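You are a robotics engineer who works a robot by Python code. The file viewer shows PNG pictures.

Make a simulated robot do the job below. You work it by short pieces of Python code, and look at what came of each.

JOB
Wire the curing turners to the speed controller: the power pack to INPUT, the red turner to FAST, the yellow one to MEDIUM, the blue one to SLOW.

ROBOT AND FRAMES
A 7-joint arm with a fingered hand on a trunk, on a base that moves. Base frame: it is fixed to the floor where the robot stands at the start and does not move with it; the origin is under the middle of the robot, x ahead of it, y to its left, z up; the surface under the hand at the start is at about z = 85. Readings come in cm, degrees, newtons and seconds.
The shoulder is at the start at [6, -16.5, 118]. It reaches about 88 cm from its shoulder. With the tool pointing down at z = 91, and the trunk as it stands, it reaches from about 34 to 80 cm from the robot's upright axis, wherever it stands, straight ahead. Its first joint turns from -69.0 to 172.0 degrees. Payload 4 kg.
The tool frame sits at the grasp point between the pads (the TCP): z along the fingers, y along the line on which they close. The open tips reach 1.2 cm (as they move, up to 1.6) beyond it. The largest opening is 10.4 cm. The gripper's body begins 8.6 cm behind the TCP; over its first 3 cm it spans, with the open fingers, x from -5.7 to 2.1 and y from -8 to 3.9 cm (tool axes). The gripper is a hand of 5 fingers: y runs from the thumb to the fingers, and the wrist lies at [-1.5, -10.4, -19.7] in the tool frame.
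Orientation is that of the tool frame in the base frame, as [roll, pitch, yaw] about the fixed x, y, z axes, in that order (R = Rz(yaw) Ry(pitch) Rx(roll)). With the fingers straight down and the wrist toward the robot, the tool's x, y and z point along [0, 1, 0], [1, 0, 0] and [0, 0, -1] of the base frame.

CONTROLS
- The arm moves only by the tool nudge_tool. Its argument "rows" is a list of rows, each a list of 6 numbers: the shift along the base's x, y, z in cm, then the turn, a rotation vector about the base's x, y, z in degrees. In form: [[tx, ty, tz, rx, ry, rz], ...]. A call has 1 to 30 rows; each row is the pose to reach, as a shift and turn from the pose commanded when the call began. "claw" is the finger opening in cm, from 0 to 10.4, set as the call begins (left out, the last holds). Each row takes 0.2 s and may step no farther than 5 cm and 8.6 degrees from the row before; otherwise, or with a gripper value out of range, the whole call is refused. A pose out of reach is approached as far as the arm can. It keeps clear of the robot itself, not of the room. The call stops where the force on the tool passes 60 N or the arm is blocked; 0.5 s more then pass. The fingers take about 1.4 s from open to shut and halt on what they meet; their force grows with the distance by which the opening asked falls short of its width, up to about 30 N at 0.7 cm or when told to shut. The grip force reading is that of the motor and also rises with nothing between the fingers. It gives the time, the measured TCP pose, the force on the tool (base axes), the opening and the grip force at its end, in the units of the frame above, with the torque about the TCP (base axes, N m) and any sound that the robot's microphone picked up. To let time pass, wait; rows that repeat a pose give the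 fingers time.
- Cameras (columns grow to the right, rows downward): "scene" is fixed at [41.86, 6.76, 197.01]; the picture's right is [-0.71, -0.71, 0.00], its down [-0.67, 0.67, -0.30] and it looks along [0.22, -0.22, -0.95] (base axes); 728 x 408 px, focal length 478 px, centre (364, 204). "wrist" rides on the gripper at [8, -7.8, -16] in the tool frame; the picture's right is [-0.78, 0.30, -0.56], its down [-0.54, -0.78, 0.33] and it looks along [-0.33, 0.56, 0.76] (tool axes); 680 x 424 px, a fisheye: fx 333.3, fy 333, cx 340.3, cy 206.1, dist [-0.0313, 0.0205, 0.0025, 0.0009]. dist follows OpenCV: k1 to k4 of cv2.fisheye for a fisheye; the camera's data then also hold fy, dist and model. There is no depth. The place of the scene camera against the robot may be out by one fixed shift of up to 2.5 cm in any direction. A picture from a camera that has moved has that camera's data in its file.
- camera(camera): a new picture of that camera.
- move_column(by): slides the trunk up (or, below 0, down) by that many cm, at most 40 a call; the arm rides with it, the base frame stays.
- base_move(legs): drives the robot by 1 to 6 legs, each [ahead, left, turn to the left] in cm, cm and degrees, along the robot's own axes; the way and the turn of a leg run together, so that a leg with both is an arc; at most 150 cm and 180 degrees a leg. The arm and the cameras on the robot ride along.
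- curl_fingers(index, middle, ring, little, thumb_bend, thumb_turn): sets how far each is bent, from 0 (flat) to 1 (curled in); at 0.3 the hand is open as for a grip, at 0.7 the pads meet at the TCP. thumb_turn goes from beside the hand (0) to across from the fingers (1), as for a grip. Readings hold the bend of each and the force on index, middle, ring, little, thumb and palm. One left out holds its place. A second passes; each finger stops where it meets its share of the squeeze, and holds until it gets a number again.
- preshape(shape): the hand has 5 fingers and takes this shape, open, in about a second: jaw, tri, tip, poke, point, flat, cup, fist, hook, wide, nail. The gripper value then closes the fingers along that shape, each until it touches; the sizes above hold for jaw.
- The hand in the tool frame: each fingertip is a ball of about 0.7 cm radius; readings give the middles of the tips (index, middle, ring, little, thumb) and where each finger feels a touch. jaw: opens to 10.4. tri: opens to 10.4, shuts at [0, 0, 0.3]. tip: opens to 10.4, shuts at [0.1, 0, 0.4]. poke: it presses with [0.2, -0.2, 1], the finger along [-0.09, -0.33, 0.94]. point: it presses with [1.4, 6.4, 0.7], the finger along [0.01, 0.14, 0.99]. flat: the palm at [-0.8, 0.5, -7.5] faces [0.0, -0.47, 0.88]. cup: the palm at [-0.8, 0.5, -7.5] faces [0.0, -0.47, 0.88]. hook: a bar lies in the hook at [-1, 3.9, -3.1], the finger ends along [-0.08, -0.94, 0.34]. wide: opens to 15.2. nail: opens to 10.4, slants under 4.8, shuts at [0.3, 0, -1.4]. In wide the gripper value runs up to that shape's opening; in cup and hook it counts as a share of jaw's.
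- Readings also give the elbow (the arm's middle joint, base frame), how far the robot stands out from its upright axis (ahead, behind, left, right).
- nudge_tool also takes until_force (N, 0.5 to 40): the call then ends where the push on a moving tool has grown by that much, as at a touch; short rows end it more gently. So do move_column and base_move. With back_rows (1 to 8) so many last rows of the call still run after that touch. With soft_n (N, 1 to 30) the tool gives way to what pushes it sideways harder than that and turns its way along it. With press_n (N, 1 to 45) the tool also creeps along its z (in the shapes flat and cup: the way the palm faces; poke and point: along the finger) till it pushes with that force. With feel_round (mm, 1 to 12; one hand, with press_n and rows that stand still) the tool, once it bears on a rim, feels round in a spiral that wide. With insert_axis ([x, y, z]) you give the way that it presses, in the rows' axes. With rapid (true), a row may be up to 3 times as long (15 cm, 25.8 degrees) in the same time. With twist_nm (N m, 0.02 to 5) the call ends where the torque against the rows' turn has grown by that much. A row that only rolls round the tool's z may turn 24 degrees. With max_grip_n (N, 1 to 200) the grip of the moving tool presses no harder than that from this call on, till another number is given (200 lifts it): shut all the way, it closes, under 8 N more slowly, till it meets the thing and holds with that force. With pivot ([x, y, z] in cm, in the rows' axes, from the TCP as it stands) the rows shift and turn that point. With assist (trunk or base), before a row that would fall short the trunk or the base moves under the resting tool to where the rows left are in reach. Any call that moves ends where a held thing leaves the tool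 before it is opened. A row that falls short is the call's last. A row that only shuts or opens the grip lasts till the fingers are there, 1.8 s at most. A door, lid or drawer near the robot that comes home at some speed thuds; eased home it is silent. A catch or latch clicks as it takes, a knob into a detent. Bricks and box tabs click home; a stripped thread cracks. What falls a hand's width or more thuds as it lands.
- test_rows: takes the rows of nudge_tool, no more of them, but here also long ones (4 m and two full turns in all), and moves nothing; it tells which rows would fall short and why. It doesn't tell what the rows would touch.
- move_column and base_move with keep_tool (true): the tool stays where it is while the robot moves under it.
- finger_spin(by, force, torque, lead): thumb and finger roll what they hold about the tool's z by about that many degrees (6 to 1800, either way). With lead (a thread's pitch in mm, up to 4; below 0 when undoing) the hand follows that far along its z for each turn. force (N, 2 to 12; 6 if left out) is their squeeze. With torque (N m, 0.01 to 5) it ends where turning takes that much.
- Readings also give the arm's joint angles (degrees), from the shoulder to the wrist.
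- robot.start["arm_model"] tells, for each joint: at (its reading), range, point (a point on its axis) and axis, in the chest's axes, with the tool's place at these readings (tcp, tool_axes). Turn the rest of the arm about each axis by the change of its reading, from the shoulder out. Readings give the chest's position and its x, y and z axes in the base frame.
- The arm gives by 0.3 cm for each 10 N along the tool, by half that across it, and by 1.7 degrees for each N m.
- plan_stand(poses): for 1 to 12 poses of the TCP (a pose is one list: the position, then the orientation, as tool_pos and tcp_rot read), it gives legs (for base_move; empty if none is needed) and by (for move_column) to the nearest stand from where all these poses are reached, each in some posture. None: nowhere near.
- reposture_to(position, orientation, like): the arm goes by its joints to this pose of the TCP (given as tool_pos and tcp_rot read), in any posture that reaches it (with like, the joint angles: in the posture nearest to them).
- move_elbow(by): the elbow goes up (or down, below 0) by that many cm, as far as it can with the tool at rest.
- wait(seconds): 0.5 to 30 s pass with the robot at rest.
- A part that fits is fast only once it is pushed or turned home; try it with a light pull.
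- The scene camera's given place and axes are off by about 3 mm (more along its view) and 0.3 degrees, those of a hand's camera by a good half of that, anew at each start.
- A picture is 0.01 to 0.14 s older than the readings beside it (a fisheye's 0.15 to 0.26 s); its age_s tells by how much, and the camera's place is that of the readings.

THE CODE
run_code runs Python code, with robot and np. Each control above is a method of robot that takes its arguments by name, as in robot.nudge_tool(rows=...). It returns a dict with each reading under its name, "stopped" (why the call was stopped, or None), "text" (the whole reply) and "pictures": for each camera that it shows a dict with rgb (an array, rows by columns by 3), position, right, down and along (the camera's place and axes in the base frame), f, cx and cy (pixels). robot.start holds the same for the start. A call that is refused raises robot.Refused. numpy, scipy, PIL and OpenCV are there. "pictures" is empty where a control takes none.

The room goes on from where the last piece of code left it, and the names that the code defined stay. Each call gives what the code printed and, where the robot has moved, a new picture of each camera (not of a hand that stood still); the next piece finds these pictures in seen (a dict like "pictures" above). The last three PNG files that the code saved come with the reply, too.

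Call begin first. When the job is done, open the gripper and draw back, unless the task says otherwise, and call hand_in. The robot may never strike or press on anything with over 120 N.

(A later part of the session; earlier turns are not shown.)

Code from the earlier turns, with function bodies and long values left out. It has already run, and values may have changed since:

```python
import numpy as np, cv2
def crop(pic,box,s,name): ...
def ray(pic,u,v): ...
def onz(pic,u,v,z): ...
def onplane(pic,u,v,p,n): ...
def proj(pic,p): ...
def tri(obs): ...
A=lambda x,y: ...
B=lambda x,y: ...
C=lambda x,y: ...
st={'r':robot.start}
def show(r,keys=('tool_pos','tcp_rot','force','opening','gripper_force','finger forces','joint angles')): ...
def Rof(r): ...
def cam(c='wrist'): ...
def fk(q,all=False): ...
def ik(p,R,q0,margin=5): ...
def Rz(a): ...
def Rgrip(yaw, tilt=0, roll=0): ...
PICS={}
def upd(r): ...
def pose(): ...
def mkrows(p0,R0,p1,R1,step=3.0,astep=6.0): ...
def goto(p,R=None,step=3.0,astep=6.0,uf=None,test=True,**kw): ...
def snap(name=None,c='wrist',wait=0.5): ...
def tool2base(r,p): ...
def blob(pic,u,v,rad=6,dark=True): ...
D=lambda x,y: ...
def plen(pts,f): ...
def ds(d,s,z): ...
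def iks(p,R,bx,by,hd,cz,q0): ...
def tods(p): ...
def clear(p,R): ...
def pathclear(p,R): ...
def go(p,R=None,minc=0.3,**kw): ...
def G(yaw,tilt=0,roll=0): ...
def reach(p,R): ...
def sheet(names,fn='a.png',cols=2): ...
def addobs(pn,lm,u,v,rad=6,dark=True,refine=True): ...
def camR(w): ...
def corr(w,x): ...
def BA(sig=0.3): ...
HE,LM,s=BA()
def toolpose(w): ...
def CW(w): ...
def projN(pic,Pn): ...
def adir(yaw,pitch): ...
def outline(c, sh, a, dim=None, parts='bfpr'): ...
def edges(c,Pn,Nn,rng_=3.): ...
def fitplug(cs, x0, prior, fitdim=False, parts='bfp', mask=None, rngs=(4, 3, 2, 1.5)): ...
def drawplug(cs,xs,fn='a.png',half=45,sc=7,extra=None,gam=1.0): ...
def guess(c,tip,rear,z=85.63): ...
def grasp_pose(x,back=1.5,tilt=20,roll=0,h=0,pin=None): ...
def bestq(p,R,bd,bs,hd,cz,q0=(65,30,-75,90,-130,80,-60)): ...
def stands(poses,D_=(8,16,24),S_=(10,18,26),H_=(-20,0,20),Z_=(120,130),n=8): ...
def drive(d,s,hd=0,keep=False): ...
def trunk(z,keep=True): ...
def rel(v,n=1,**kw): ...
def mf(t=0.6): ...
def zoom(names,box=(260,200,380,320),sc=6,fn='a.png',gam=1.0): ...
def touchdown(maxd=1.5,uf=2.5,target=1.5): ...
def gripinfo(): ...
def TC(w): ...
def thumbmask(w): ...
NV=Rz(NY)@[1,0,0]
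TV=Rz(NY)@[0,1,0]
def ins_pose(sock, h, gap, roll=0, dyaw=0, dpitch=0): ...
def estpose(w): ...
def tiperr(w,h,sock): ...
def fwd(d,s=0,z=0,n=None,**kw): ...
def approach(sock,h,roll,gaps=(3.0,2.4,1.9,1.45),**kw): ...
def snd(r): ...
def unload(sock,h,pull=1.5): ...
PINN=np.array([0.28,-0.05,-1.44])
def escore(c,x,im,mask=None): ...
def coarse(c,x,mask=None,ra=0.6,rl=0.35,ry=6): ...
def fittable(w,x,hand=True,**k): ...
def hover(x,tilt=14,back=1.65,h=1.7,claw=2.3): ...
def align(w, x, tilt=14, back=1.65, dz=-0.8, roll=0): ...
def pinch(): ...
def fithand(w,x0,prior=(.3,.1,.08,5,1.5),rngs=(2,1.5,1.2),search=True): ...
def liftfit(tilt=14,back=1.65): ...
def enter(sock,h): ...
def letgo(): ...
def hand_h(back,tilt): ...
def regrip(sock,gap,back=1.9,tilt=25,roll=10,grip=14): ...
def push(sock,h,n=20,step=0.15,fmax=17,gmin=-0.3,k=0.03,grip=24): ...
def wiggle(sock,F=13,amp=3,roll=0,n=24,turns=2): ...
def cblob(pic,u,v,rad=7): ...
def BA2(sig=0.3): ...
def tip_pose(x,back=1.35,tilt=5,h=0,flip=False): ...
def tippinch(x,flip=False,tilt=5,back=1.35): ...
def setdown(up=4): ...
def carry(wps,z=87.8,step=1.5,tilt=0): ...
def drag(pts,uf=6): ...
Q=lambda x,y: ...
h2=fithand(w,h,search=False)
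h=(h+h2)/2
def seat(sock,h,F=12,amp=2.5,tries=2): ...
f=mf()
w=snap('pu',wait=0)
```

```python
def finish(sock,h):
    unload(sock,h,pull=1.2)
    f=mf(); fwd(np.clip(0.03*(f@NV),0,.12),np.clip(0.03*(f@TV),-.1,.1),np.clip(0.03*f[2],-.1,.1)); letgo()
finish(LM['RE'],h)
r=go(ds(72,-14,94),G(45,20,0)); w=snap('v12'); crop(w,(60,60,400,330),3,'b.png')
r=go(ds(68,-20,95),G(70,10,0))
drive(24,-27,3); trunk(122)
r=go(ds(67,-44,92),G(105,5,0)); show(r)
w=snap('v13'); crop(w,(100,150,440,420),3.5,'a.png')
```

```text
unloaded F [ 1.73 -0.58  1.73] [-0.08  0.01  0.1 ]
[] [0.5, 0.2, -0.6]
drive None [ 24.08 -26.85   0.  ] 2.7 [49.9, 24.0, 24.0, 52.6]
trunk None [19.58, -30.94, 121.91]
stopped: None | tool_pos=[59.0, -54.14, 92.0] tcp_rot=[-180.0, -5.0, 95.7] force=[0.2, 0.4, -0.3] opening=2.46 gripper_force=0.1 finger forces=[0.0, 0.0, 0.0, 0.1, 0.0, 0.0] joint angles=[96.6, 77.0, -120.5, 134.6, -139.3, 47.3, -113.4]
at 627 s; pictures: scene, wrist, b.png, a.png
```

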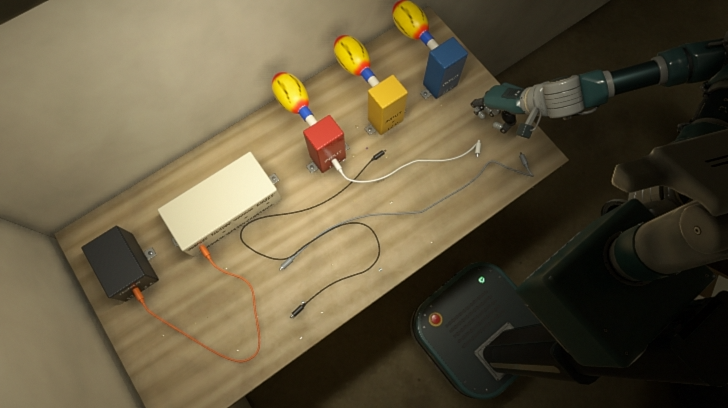

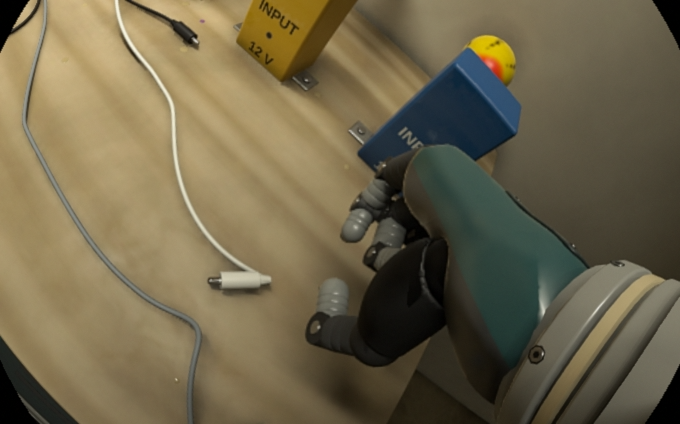

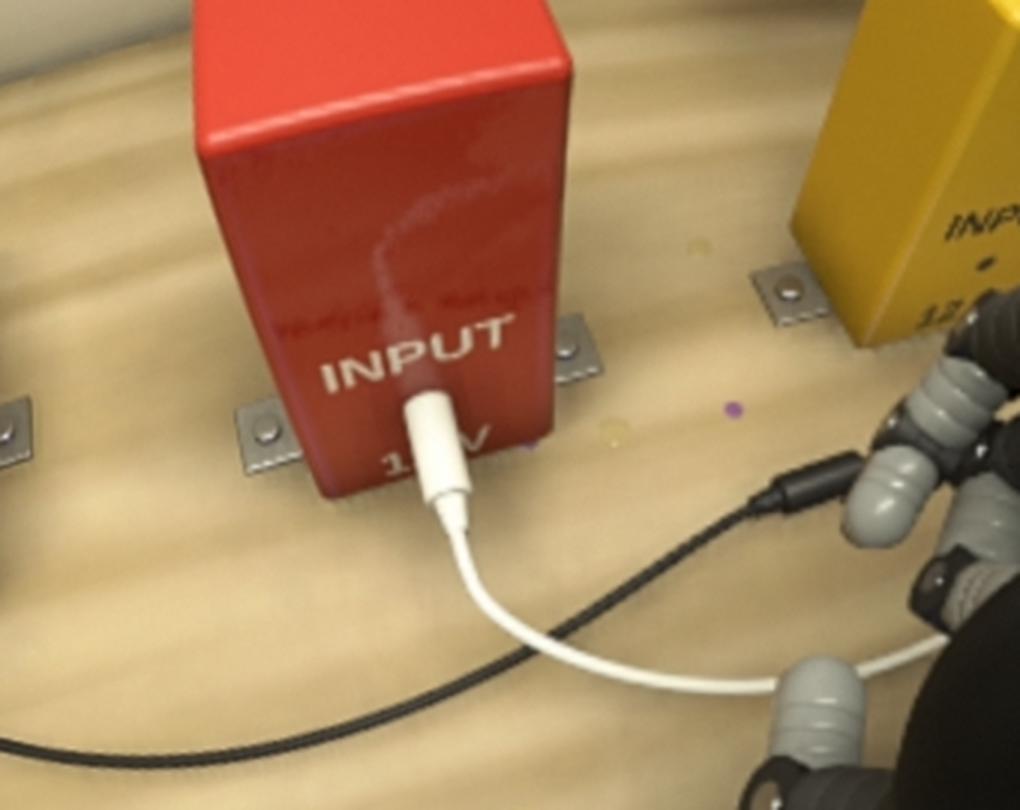

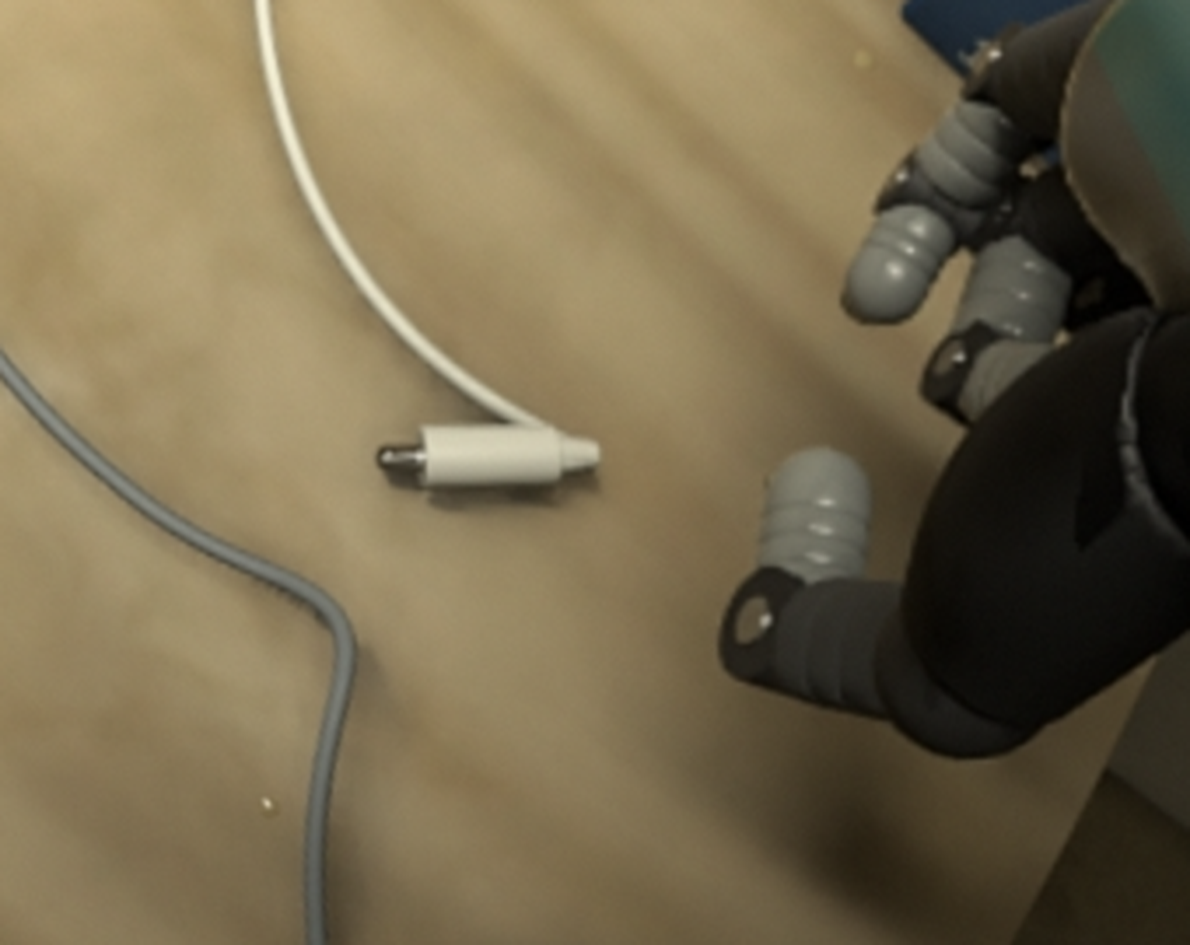

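```python
c=CW(PICS['v13']); xw2=fittable(PICS['v13'],guess(c,Q(377,458),Q(560,455)),ra=0.24,rl=0.14); print(xw2,tods(xw2[:3]))
piv=onz(c,*Q(596,455),85.5); 
for q in [(480,392),(400,325),(330,230),(280,110)]:
    v=onz(c,*Q(*q),85.2)-piv; print(np.linalg.norm(v[:2]).round(1),np.degrees(np.arctan2(v[1],v[0])).round())
upd(robot.preshape(shape='tip')); rel([0,0,0],3,claw=0.2)
go(ds(66,-38,93),G(60,0,0))
def at(a,rad): 
    p=piv+rad*adir(a,0); return p
p=at(112,6.3); p[2]=89.5; go(p,Rgrip(25,0,0)); p[2]=87; go(p,step=1,uf=3); touchdown(target=0.8); rel([0,0,0.1])
drag([tuple(tods(at(a,rad))[:2]) for a,rad in [(90,5.8),(65,5.2),(40,4.6)]])
rel(adir(130,0)*0.6); rel([0,0,5],3); rel([0,0,0],2,claw=2.4)
go(ds(66,-40,93),G(60,0,0)); r=go(ds(67,-43,91.5),G(105,5,0))
w=snap('v13'); crop(w,(100,150,440,420),3.5,'a.png')
```

```text
[ 56.53 -49.38  85.64 125.05   0.01] [ 63.84 -39.48  85.64]
2.7 93.0
4.9 90.0
7.3 83.0
10.1 76.0
touchdown [-0.03  0.08  1.57] [56.15, -46.56, 85.91] [0.0, 0.0, 0.0, 0.0, 0.0, 0.0] None
(np.float64(65.36234115532426), np.float64(-36.41699623441513)) [-0.4, 0.4, 0.1] [0.1, 0.1, 0.0, 0.0, 0.1, 0.0] 86.13 None
(np.float64(67.70801480352505), np.float64(-37.130669424387726)) [1.3, 0.1, 0.0] [0.0, 0.1, 0.0, 0.0, 0.0, 0.0] 86.16 None
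(np.float64(69.30319313574859), np.float64(-38.6464667579951)) [0.6, -0.2, 0.7] [0.0, 0.1, 0.0, 0.0, 0.1, 0.0] 86.13 None
at 655 s; pictures: scene, wrist, a.png
```

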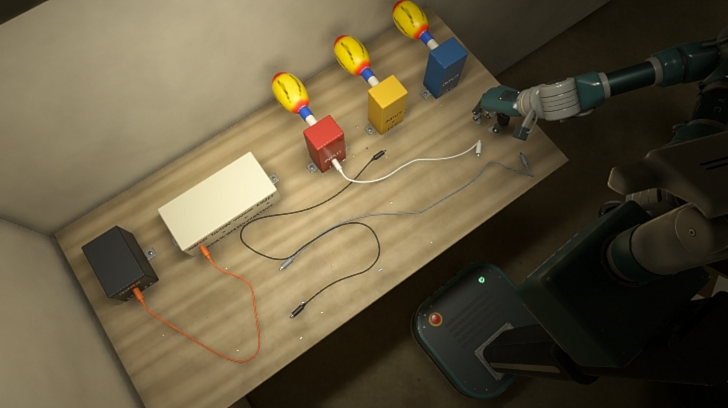

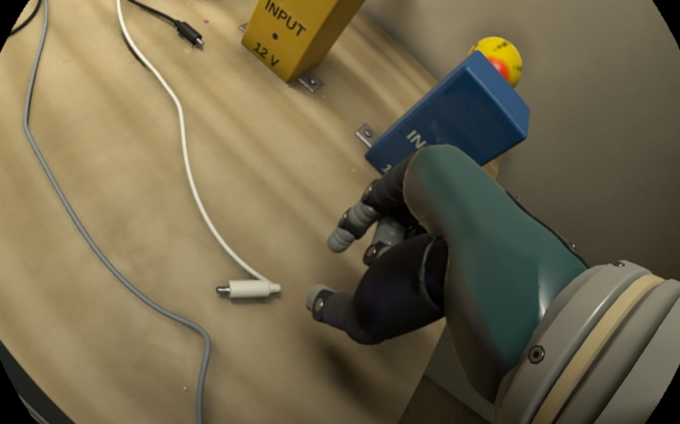

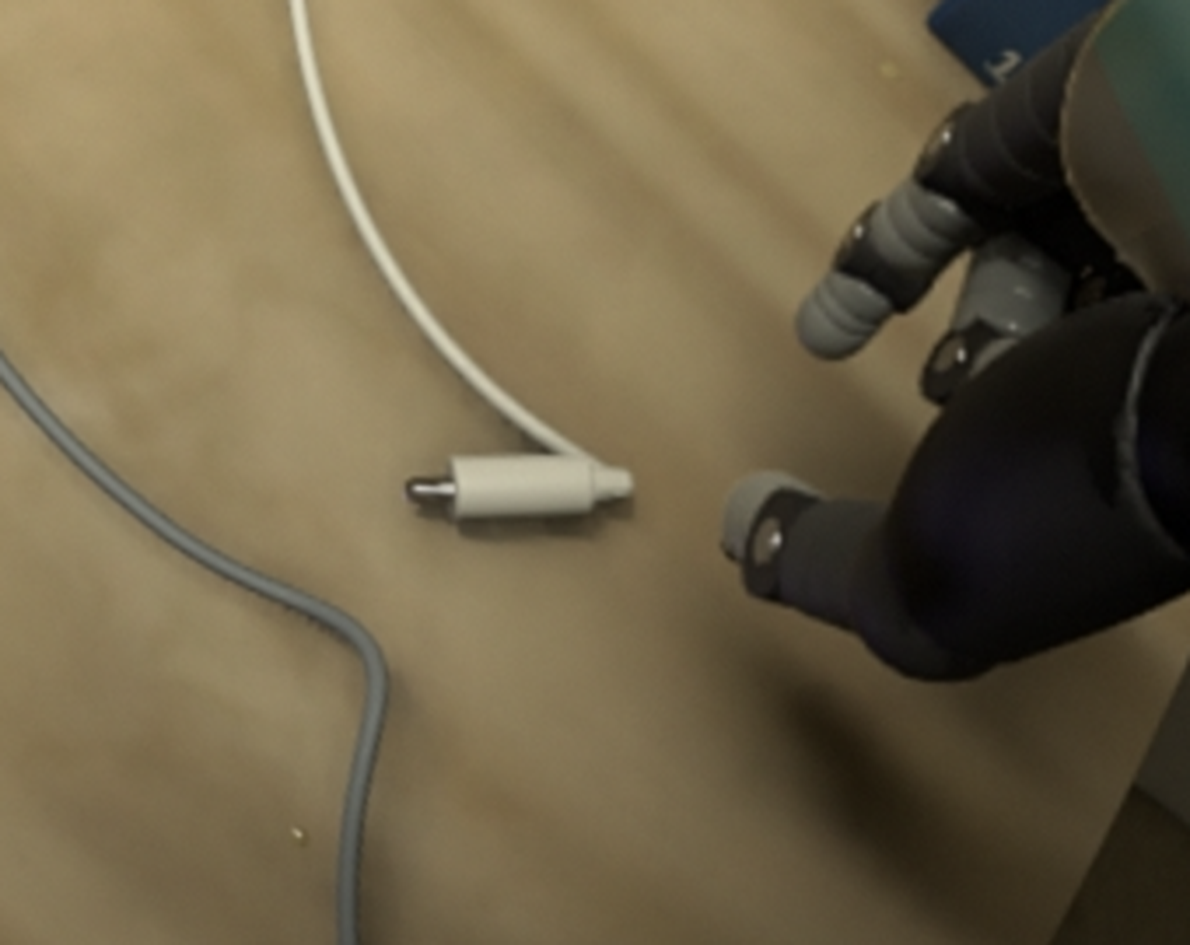

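```python
c=CW(PICS['v13']); xw2=fittable(PICS['v13'],guess(c,Q(405,489),Q(592,486)),ra=0.24,rl=0.14); print(xw2,tods(xw2[:3]))
print(reach(*grasp_pose(xw2,h=0,tilt=14,pin=PINN)))
x=hover(xw2,back=-0.8,claw=2.0)
```

```text
[ 56.41 -49.56  85.63 125.32   0.07] [ 63.74 -39.68  85.63]
ok
stopped: None | tool_pos=[55.69, -48.72, 86.07] tcp_rot=[179.8, -14.1, 125.2] force=[0.6, 0.3, 0.4] opening=2.09 gripper_force=0.0 finger forces=[0.0, 0.0, 0.0, 0.1, 0.1, 0.0] joint angles=[93.0, 72.1, -126.5, 125.8, -109.1, 23.5, -159.5]
[ 56.34 -49.45  85.64 123.71  -0.  ]
crop origin 299 227 scale 7
at 662 s; pictures: scene, wrist, a.png
```

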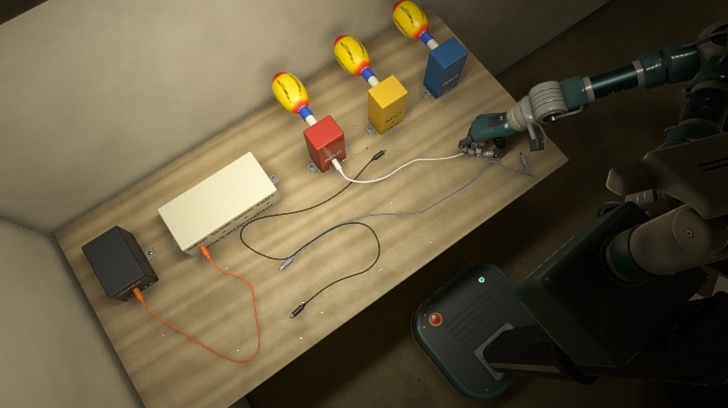

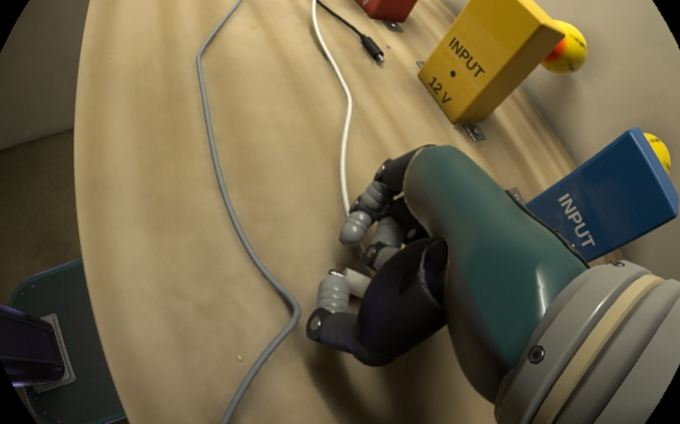

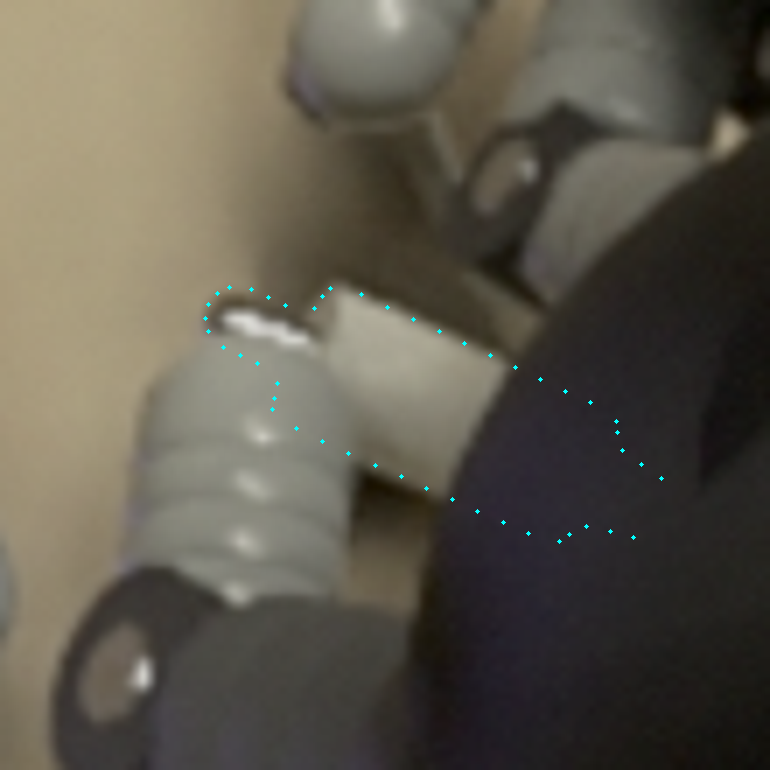

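```python
x=(x+xw2)/2
align(PICS['g1'],x,back=-0.6,dz=-1.0); touchdown(target=1.0); snap('g2',wait=0)
rel([0,0,0.08]); a=adir(x[3],0)
r=rel(-a*2.3,8,until_force=5); show(r); gripinfo(); w=snap('g3')
zoom(['g2','g3'],box=(260,180,400,340),sc=5,gam=0.8)
```

```text
align [ 0.11 -0.21 -1.  ] [-0.21  0.17 -0.51]
touchdown [0.1  0.32 2.42] [55.83, -48.96, 84.3] [0.6, 0.0, 0.0, 0.1, 1.0, 0.1] [[-0.06, 1.42, -0.63], None, None, None, [-0.23, -1.92, -0.74]]
stopped: None | tool_pos=[57.21, -50.67, 84.37] tcp_rot=[-179.7, -14.1, 125.2] force=[0.3, 1.1, 1.2] opening=1.99 gripper_force=0.0 finger forces=[0.0, 0.1, 0.0, 0.1, 0.0, 0.0] joint angles=[92.5, 71.0, -127.8, 120.2, -99.5, 21.0, -170.5]
open 1.99 gf 0.0 ff [0.0, 0.1, 0.0, 0.1, 0.0, 0.0] tips [0.23, 1.71, -1.22] [0.28, -1.78, -1.46] touch None stopped None
at 669 s; pictures: scene, wrist, a.png
```

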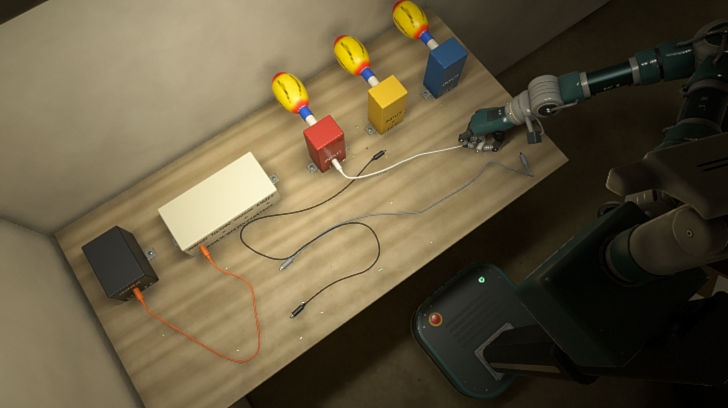

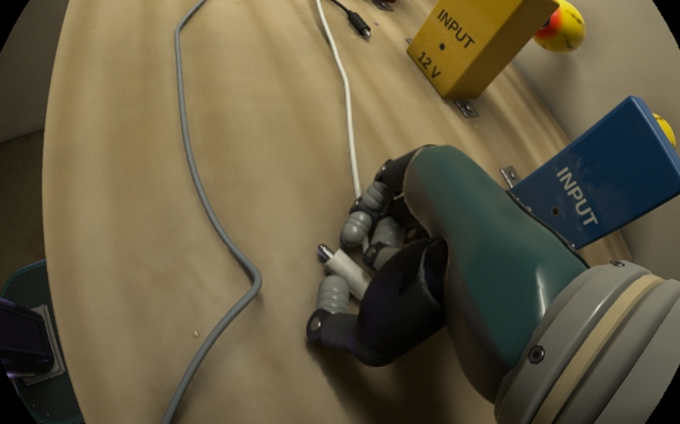

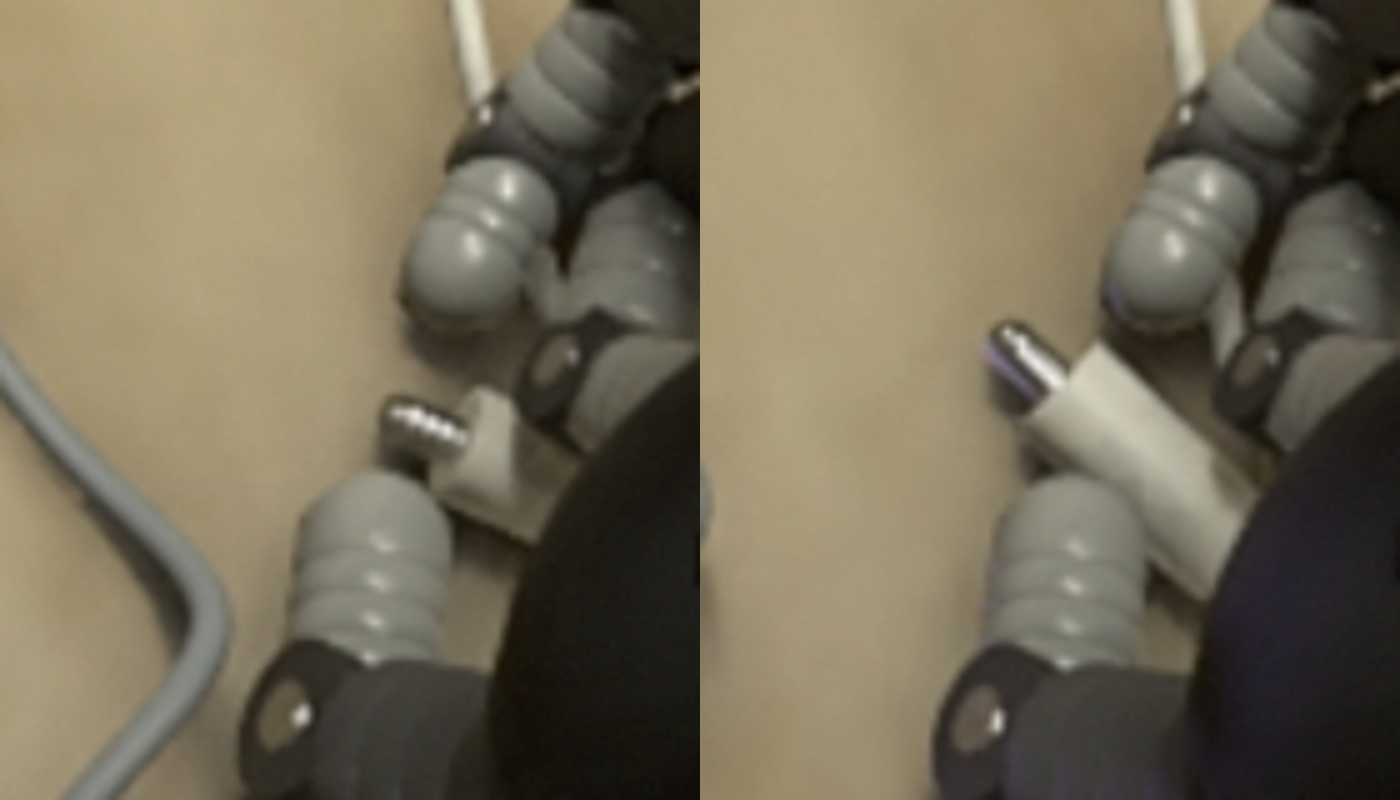

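```python
w=PICS['g3']; c=CW(w); Z=lambda x,y:(260+(x-700)/5-.5,180+y/5-.5)
a_=onz(c,*Z(1063,382),85.64); b_=onz(c,*Z(1230,560),85.64); yw=np.degrees(np.arctan2(*(a_-b_)[1::-1]))
x=np.r_[a_,yw,0]; pt,Rt=toolpose(w); print(x,Rt.T@(a_-pt))
align(w,x,back=0.65,dz=0)
w=snap('g2'); touchdown(maxd=0.3,target=1.5)
r=rel([0,0,0],4,claw=0,max_grip_n=6,press_n=2); gripinfo(); snap('g4'); gripinfo()
zoom(['g2','g4'],box=(260,180,400,340),sc=5,gam=0.8)
```

```text
[ 56.94 -50.33  85.64 100.19   0.  ] [ 0.86 -0.03 -1.15]
align [-0.19 -0.11  0.  ] [  0.04  -0.32 -24.92]
touchdown [-0.2   1.07  1.76] [57.03, -51.02, 84.35] [0.5, 0.0, 0.1, 0.0, 0.0, 0.1] [[-0.13, 1.47, -0.65], None, None, None, None]
open 0.0 gf 5.4 ff [0.1, 0.0, 0.0, 0.0, 0.0, 0.1] tips [0.47, 0.39, -1.32] [0.27, -0.58, -1.36] touch None stopped None
open 0.0 gf 5.3 ff [0.0, 0.0, 0.1, 0.0, 0.0, 0.0] tips [0.39, 0.41, -1.25] [0.27, -0.58, -1.36] touch None stopped None
at 677 s; pictures: scene, wrist, a.png
```

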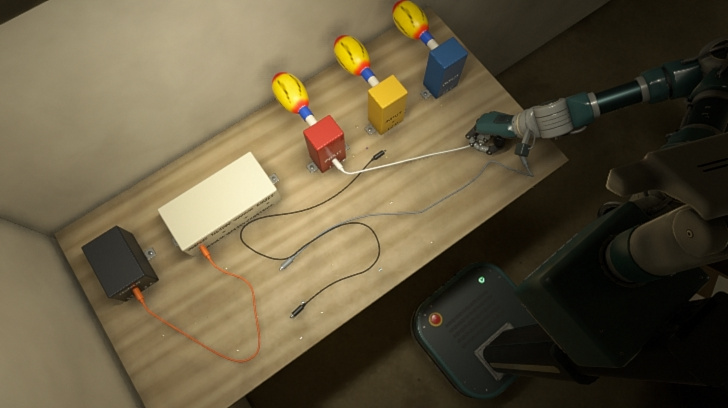

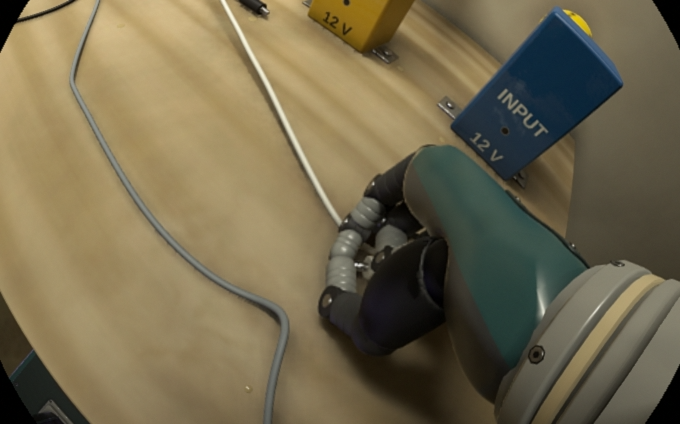

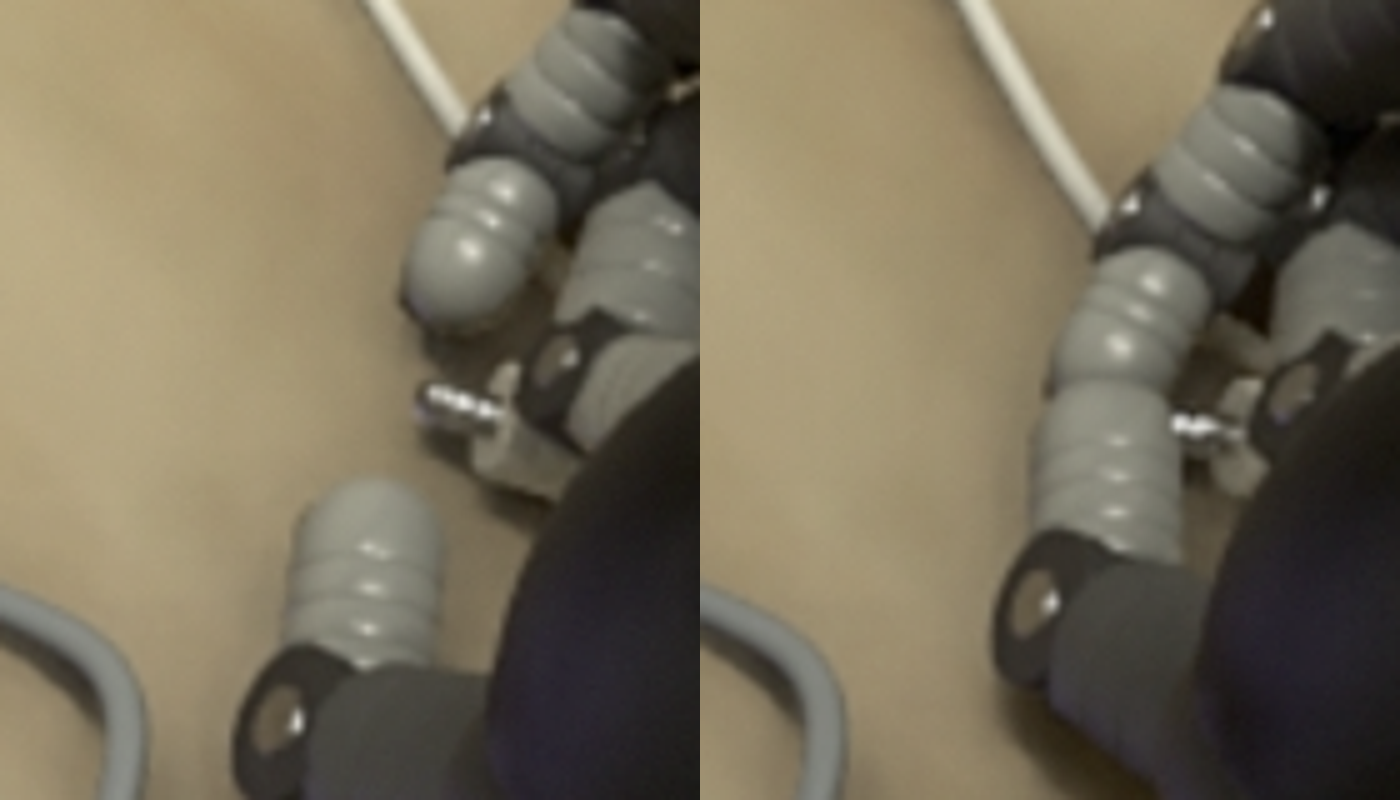

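```python
rel([0,0,1.5],3); rel([0,0,3],2,claw=2.4)
r=go(ds(67,-43,91.5),G(100,5,0))
w=snap('v13'); crop(w,(140,150,440,400),3.5,'a.png')
```

```text
at 683 s; pictures: scene, wrist, a.png
```

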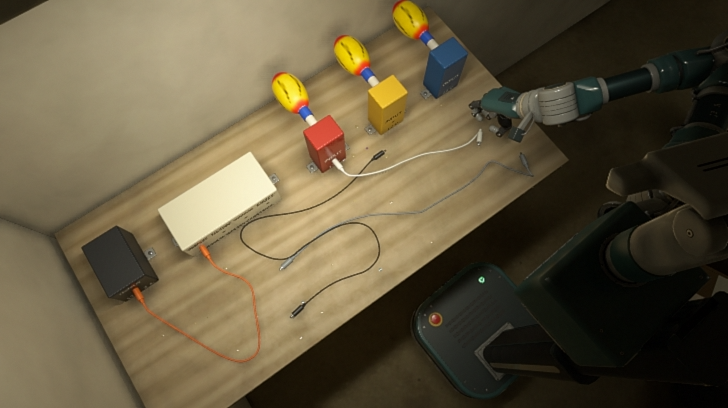

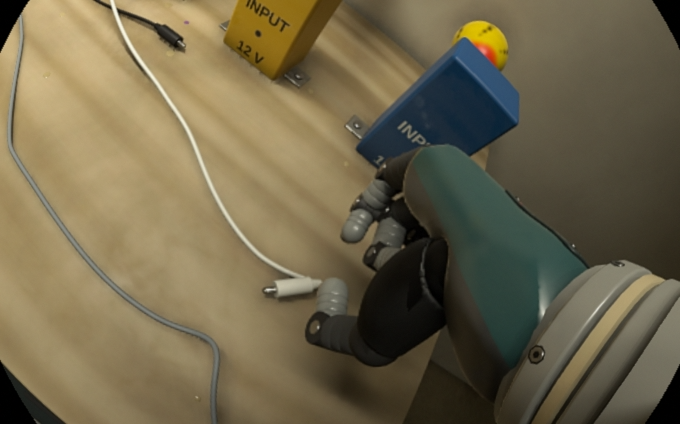

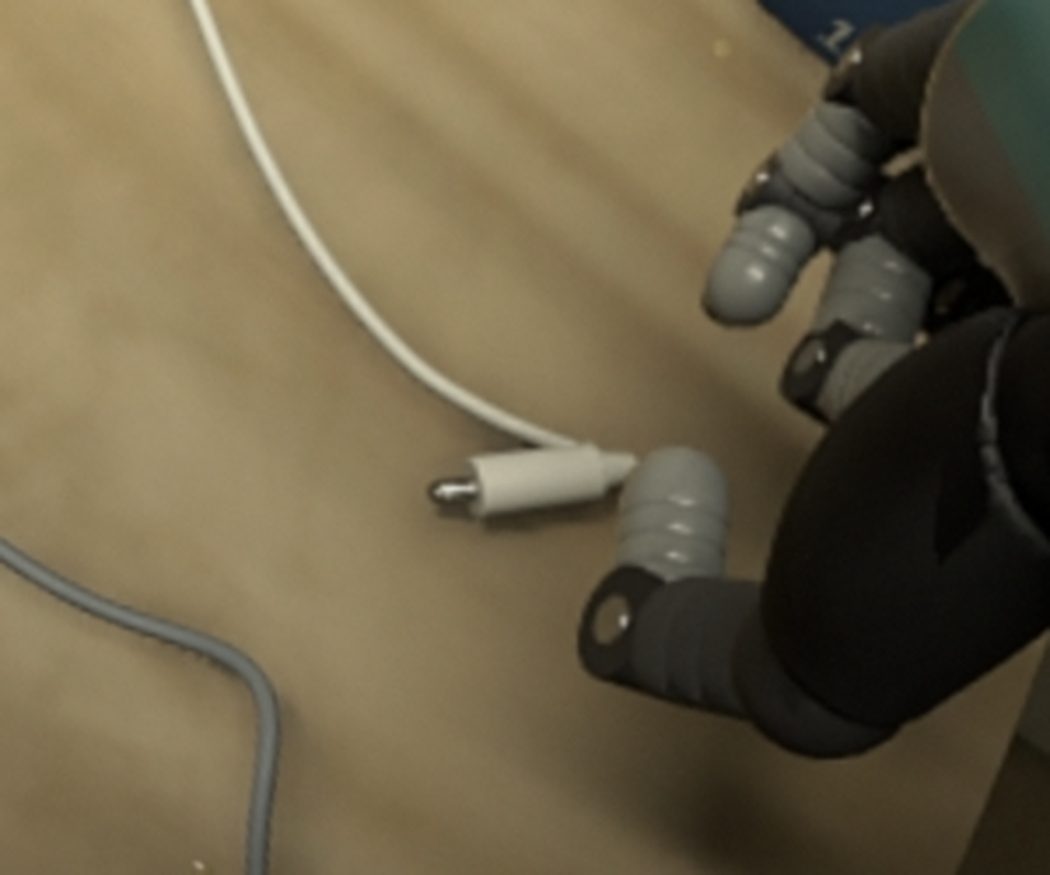

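```python
c=CW(PICS['v13']); Q=lambda x,y:(140+x/3.5-.5,150+y/3.5-.5)
xw2=fittable(PICS['v13'],guess(c,Q(429,493),Q(602,472)),ra=0.24,rl=0.14); print(xw2,tods(xw2[:3]))
upd(robot.preshape(shape='tip')); rel([0,0,0],3,claw=2.8)
p,R=tip_pose(xw2,h=2.5,back=1.9,tilt=0); print(reach(p,R)); r=go(p,R); show(r)
w=snap('g1'); x=fittable(w,xw2,ra=0.32,rl=0.21); print(x); drawplug([CW(w)],x,'b.png',half=55,sc=7,gam=0.7)
x=(x+xw2)/2
tippinch(x,back=1.9,tilt=0)
zoom(['g5'],box=(260,180,400,340),sc=5,gam=0.8)
```

```text
[ 58.3  -52.22  85.64 126.3    0.08] [ 66.05 -42.    85.64]
ok
stopped: None | tool_pos=[59.38, -53.63, 88.83] tcp_rot=[178.8, 0.4, 126.5] force=[-0.5, -0.1, 0.1] opening=2.93 gripper_force=0.2 finger forces=[0.0, 0.1, 0.1, 0.0, 0.1, 0.0] joint angles=[86.7, 76.8, -112.1, 126.4, -117.9, 33.3, -163.0]
[ 58.37 -52.26  85.64 125.04   0.04]
crop origin 237 216 scale 7
touchdown [1.08 0.54 2.73] [59.42, -53.88, 86.18] [0.0, 0.1, 0.0, 0.0, 3.3, 0.0] [None, None, None, None, [0.4, -2.62, 1.27]]
open 0.6 gf 5.9 ff [6.8, 0.1, 0.0, 0.0, 6.2, 0.0] tips [0.03, 0.98, 0.45] [-0.04, -1.31, 0.34] touch [[0.28, 0.75, 0.67], None, None, None, [0.01, -0.69, 0.52]] stopped None
open 0.53 gf 5.7 ff [5.7, 0.1, 0.0, 0.0, 5.8, 0.1] tips [0.03, 0.98, 0.45] [-0.04, -1.31, 0.34] touch [[0.09, 0.5, 0.57], None, None, None, [-0.06, -0.78, 0.52]] stopped None
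at 699 s; pictures: scene, wrist, b.png, a.png
```

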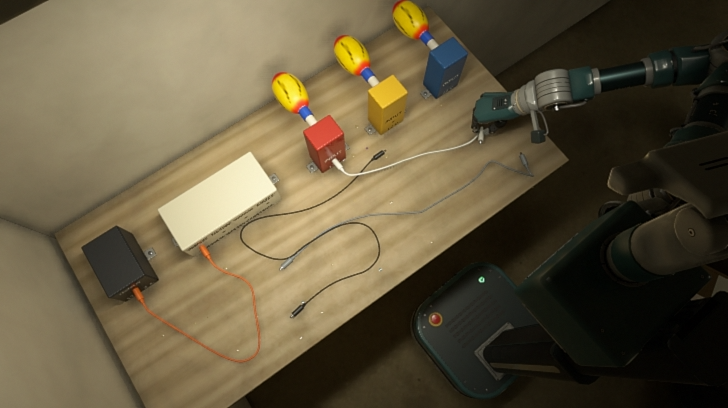

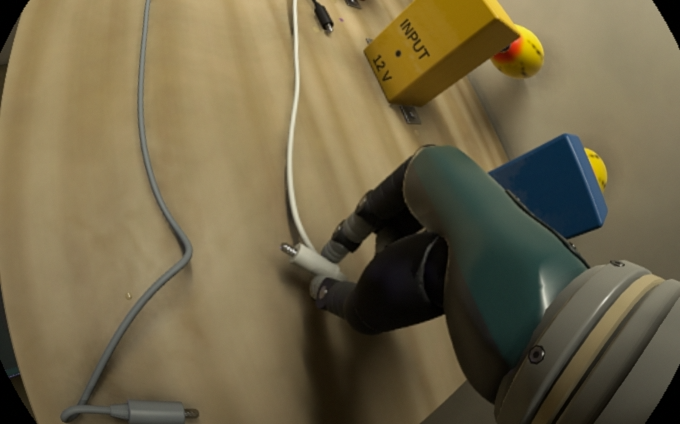

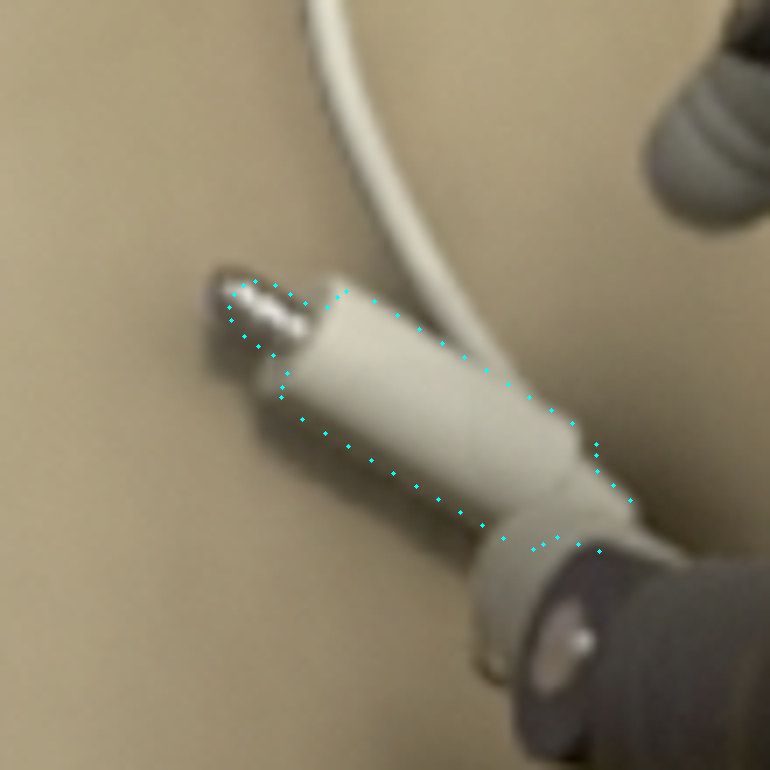

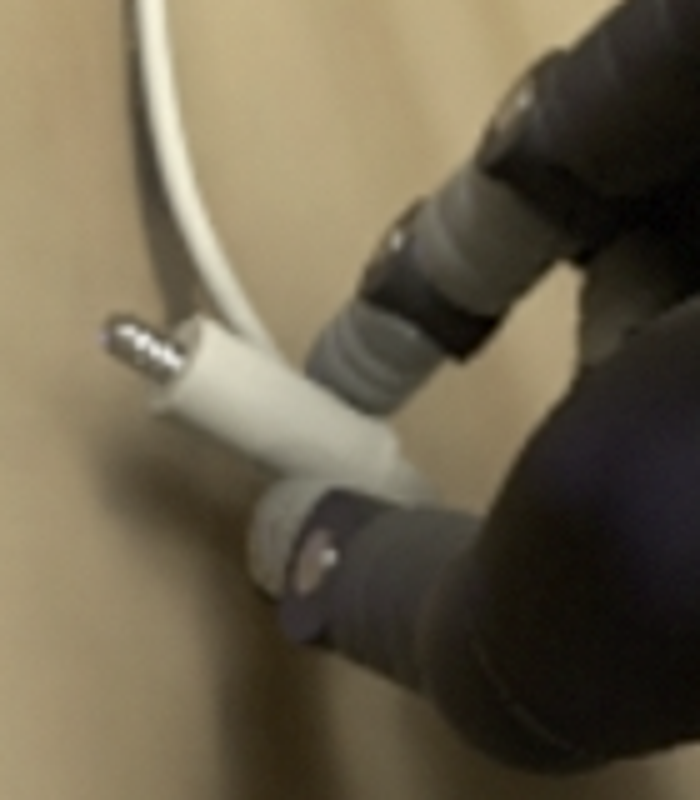

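```python
ok=carry([(63,-35,122)],z=92,tilt=0)
drive(14,-18,3,keep=True)
ok=carry([(59,-22,112)],z=93,tilt=0); snap('k1')
drive(11,-2,3,keep=True)
ok=carry([(57,-7,105)],z=93,tilt=0); snap('k2')
sc=cam('scene'); crop(sc,(160,80,520,360),3,'a.png'); zoom(['k1','k2'],box=(230,150,430,350),sc=3,fn='b.png')
```

```text
(63, -35, 122) [-0.7, 0.4, -0.5] 0.52 6.2 [79.7, 65.8, -102.5, 142.3, -143.8, 58.5, -117.9]
drive None [ 14.11 -18.34   0.  ] 3.0 [53.1, 24.0, 24.0, 55.8]
(59, -22, 112) [0.8, 1.2, -0.9] 0.52 5.3 [81.7, 51.2, -98.9, 132.0, -140.8, 67.8, -107.2]
drive None [11.19 -1.48  0.  ] 2.8000000000000007 [51.7, 24.0, 24.0, 56.7]
(57, -7, 105) [-0.4, 1.4, 0.2] 0.52 6.0 [81.0, 51.5, -97.1, 131.5, -141.1, 71.9, -102.7]
at 715 s; pictures: scene, wrist, a.png, b.png
```

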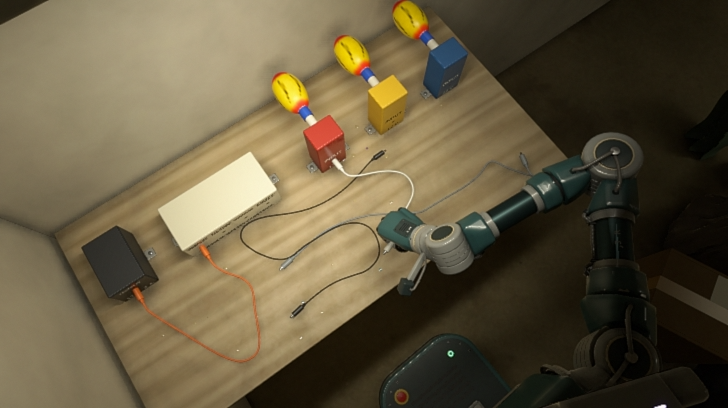

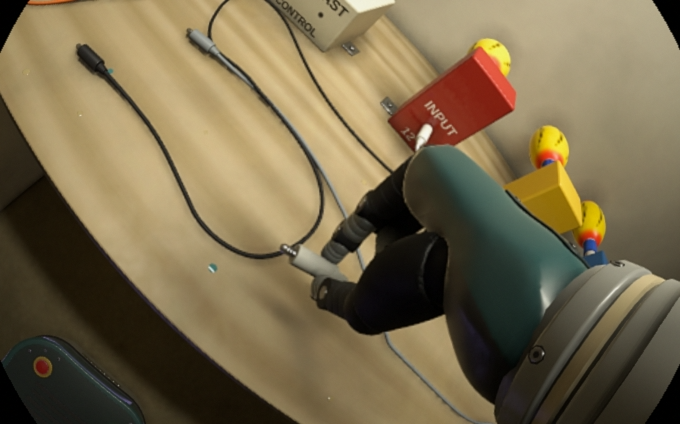

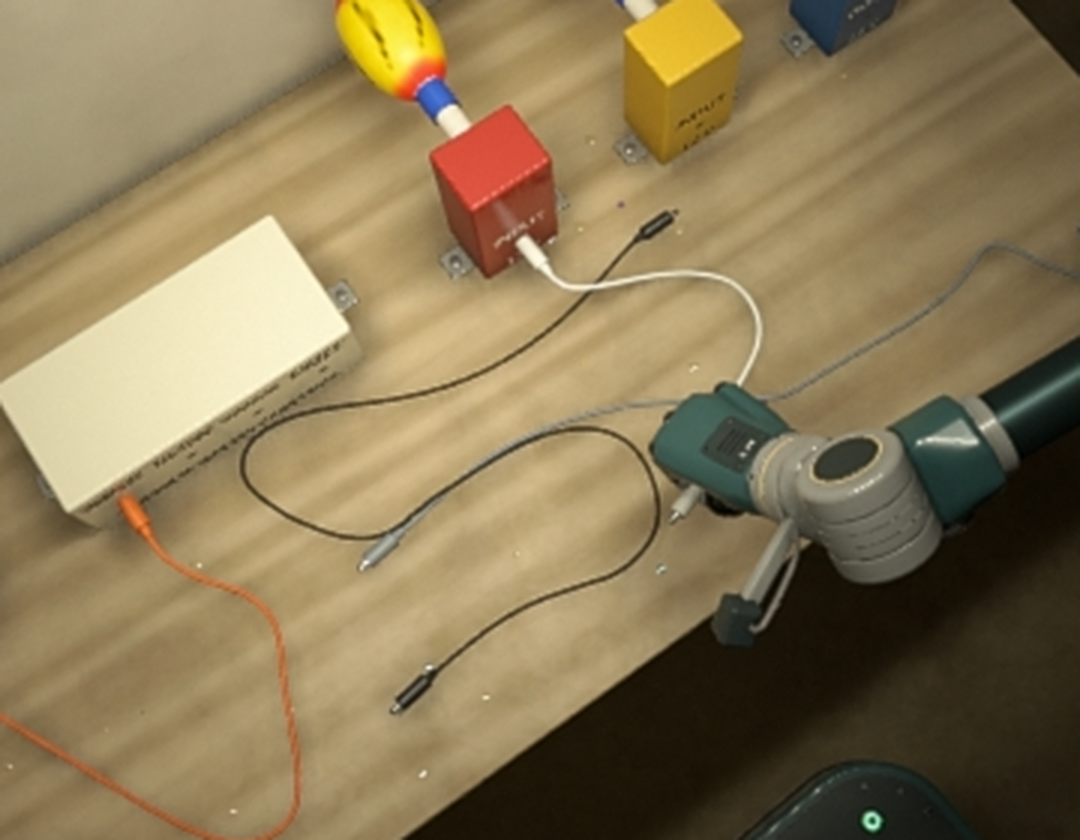

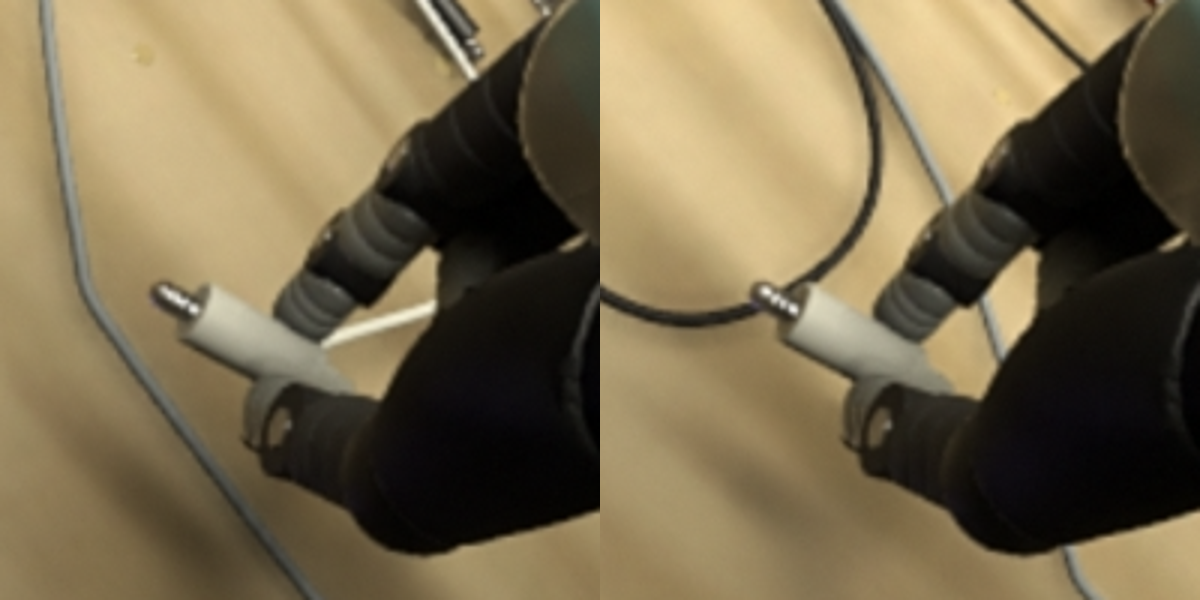

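```python
drive(14,10,0,keep=True)
ok=carry([(60,8,100),(62,21,100)],z=91,tilt=0); snap('k1')
sc=cam('scene'); crop(sc,(160,80,520,360),3,'a.png'); zoom(['k1'],box=(230,150,430,350),sc=4,fn='b.png')
```

```text
drive None [13.74  9.63  0.  ] -0.29999999999999893 [47.7, 24.0, 24.0, 55.3]
(60, 8, 100) [0.2, -0.4, -0.2] 0.52 5.9 [76.4, 39.3, -95.8, 126.2, -145.3, 78.9, -96.2]
(62, 21, 100) [-0.7, -0.1, 0.8] 0.52 5.5 [76.3, 16.2, -94.1, 109.8, -143.1, 84.2, -92.4]
at 724 s; pictures: scene, wrist, a.png, b.png
```

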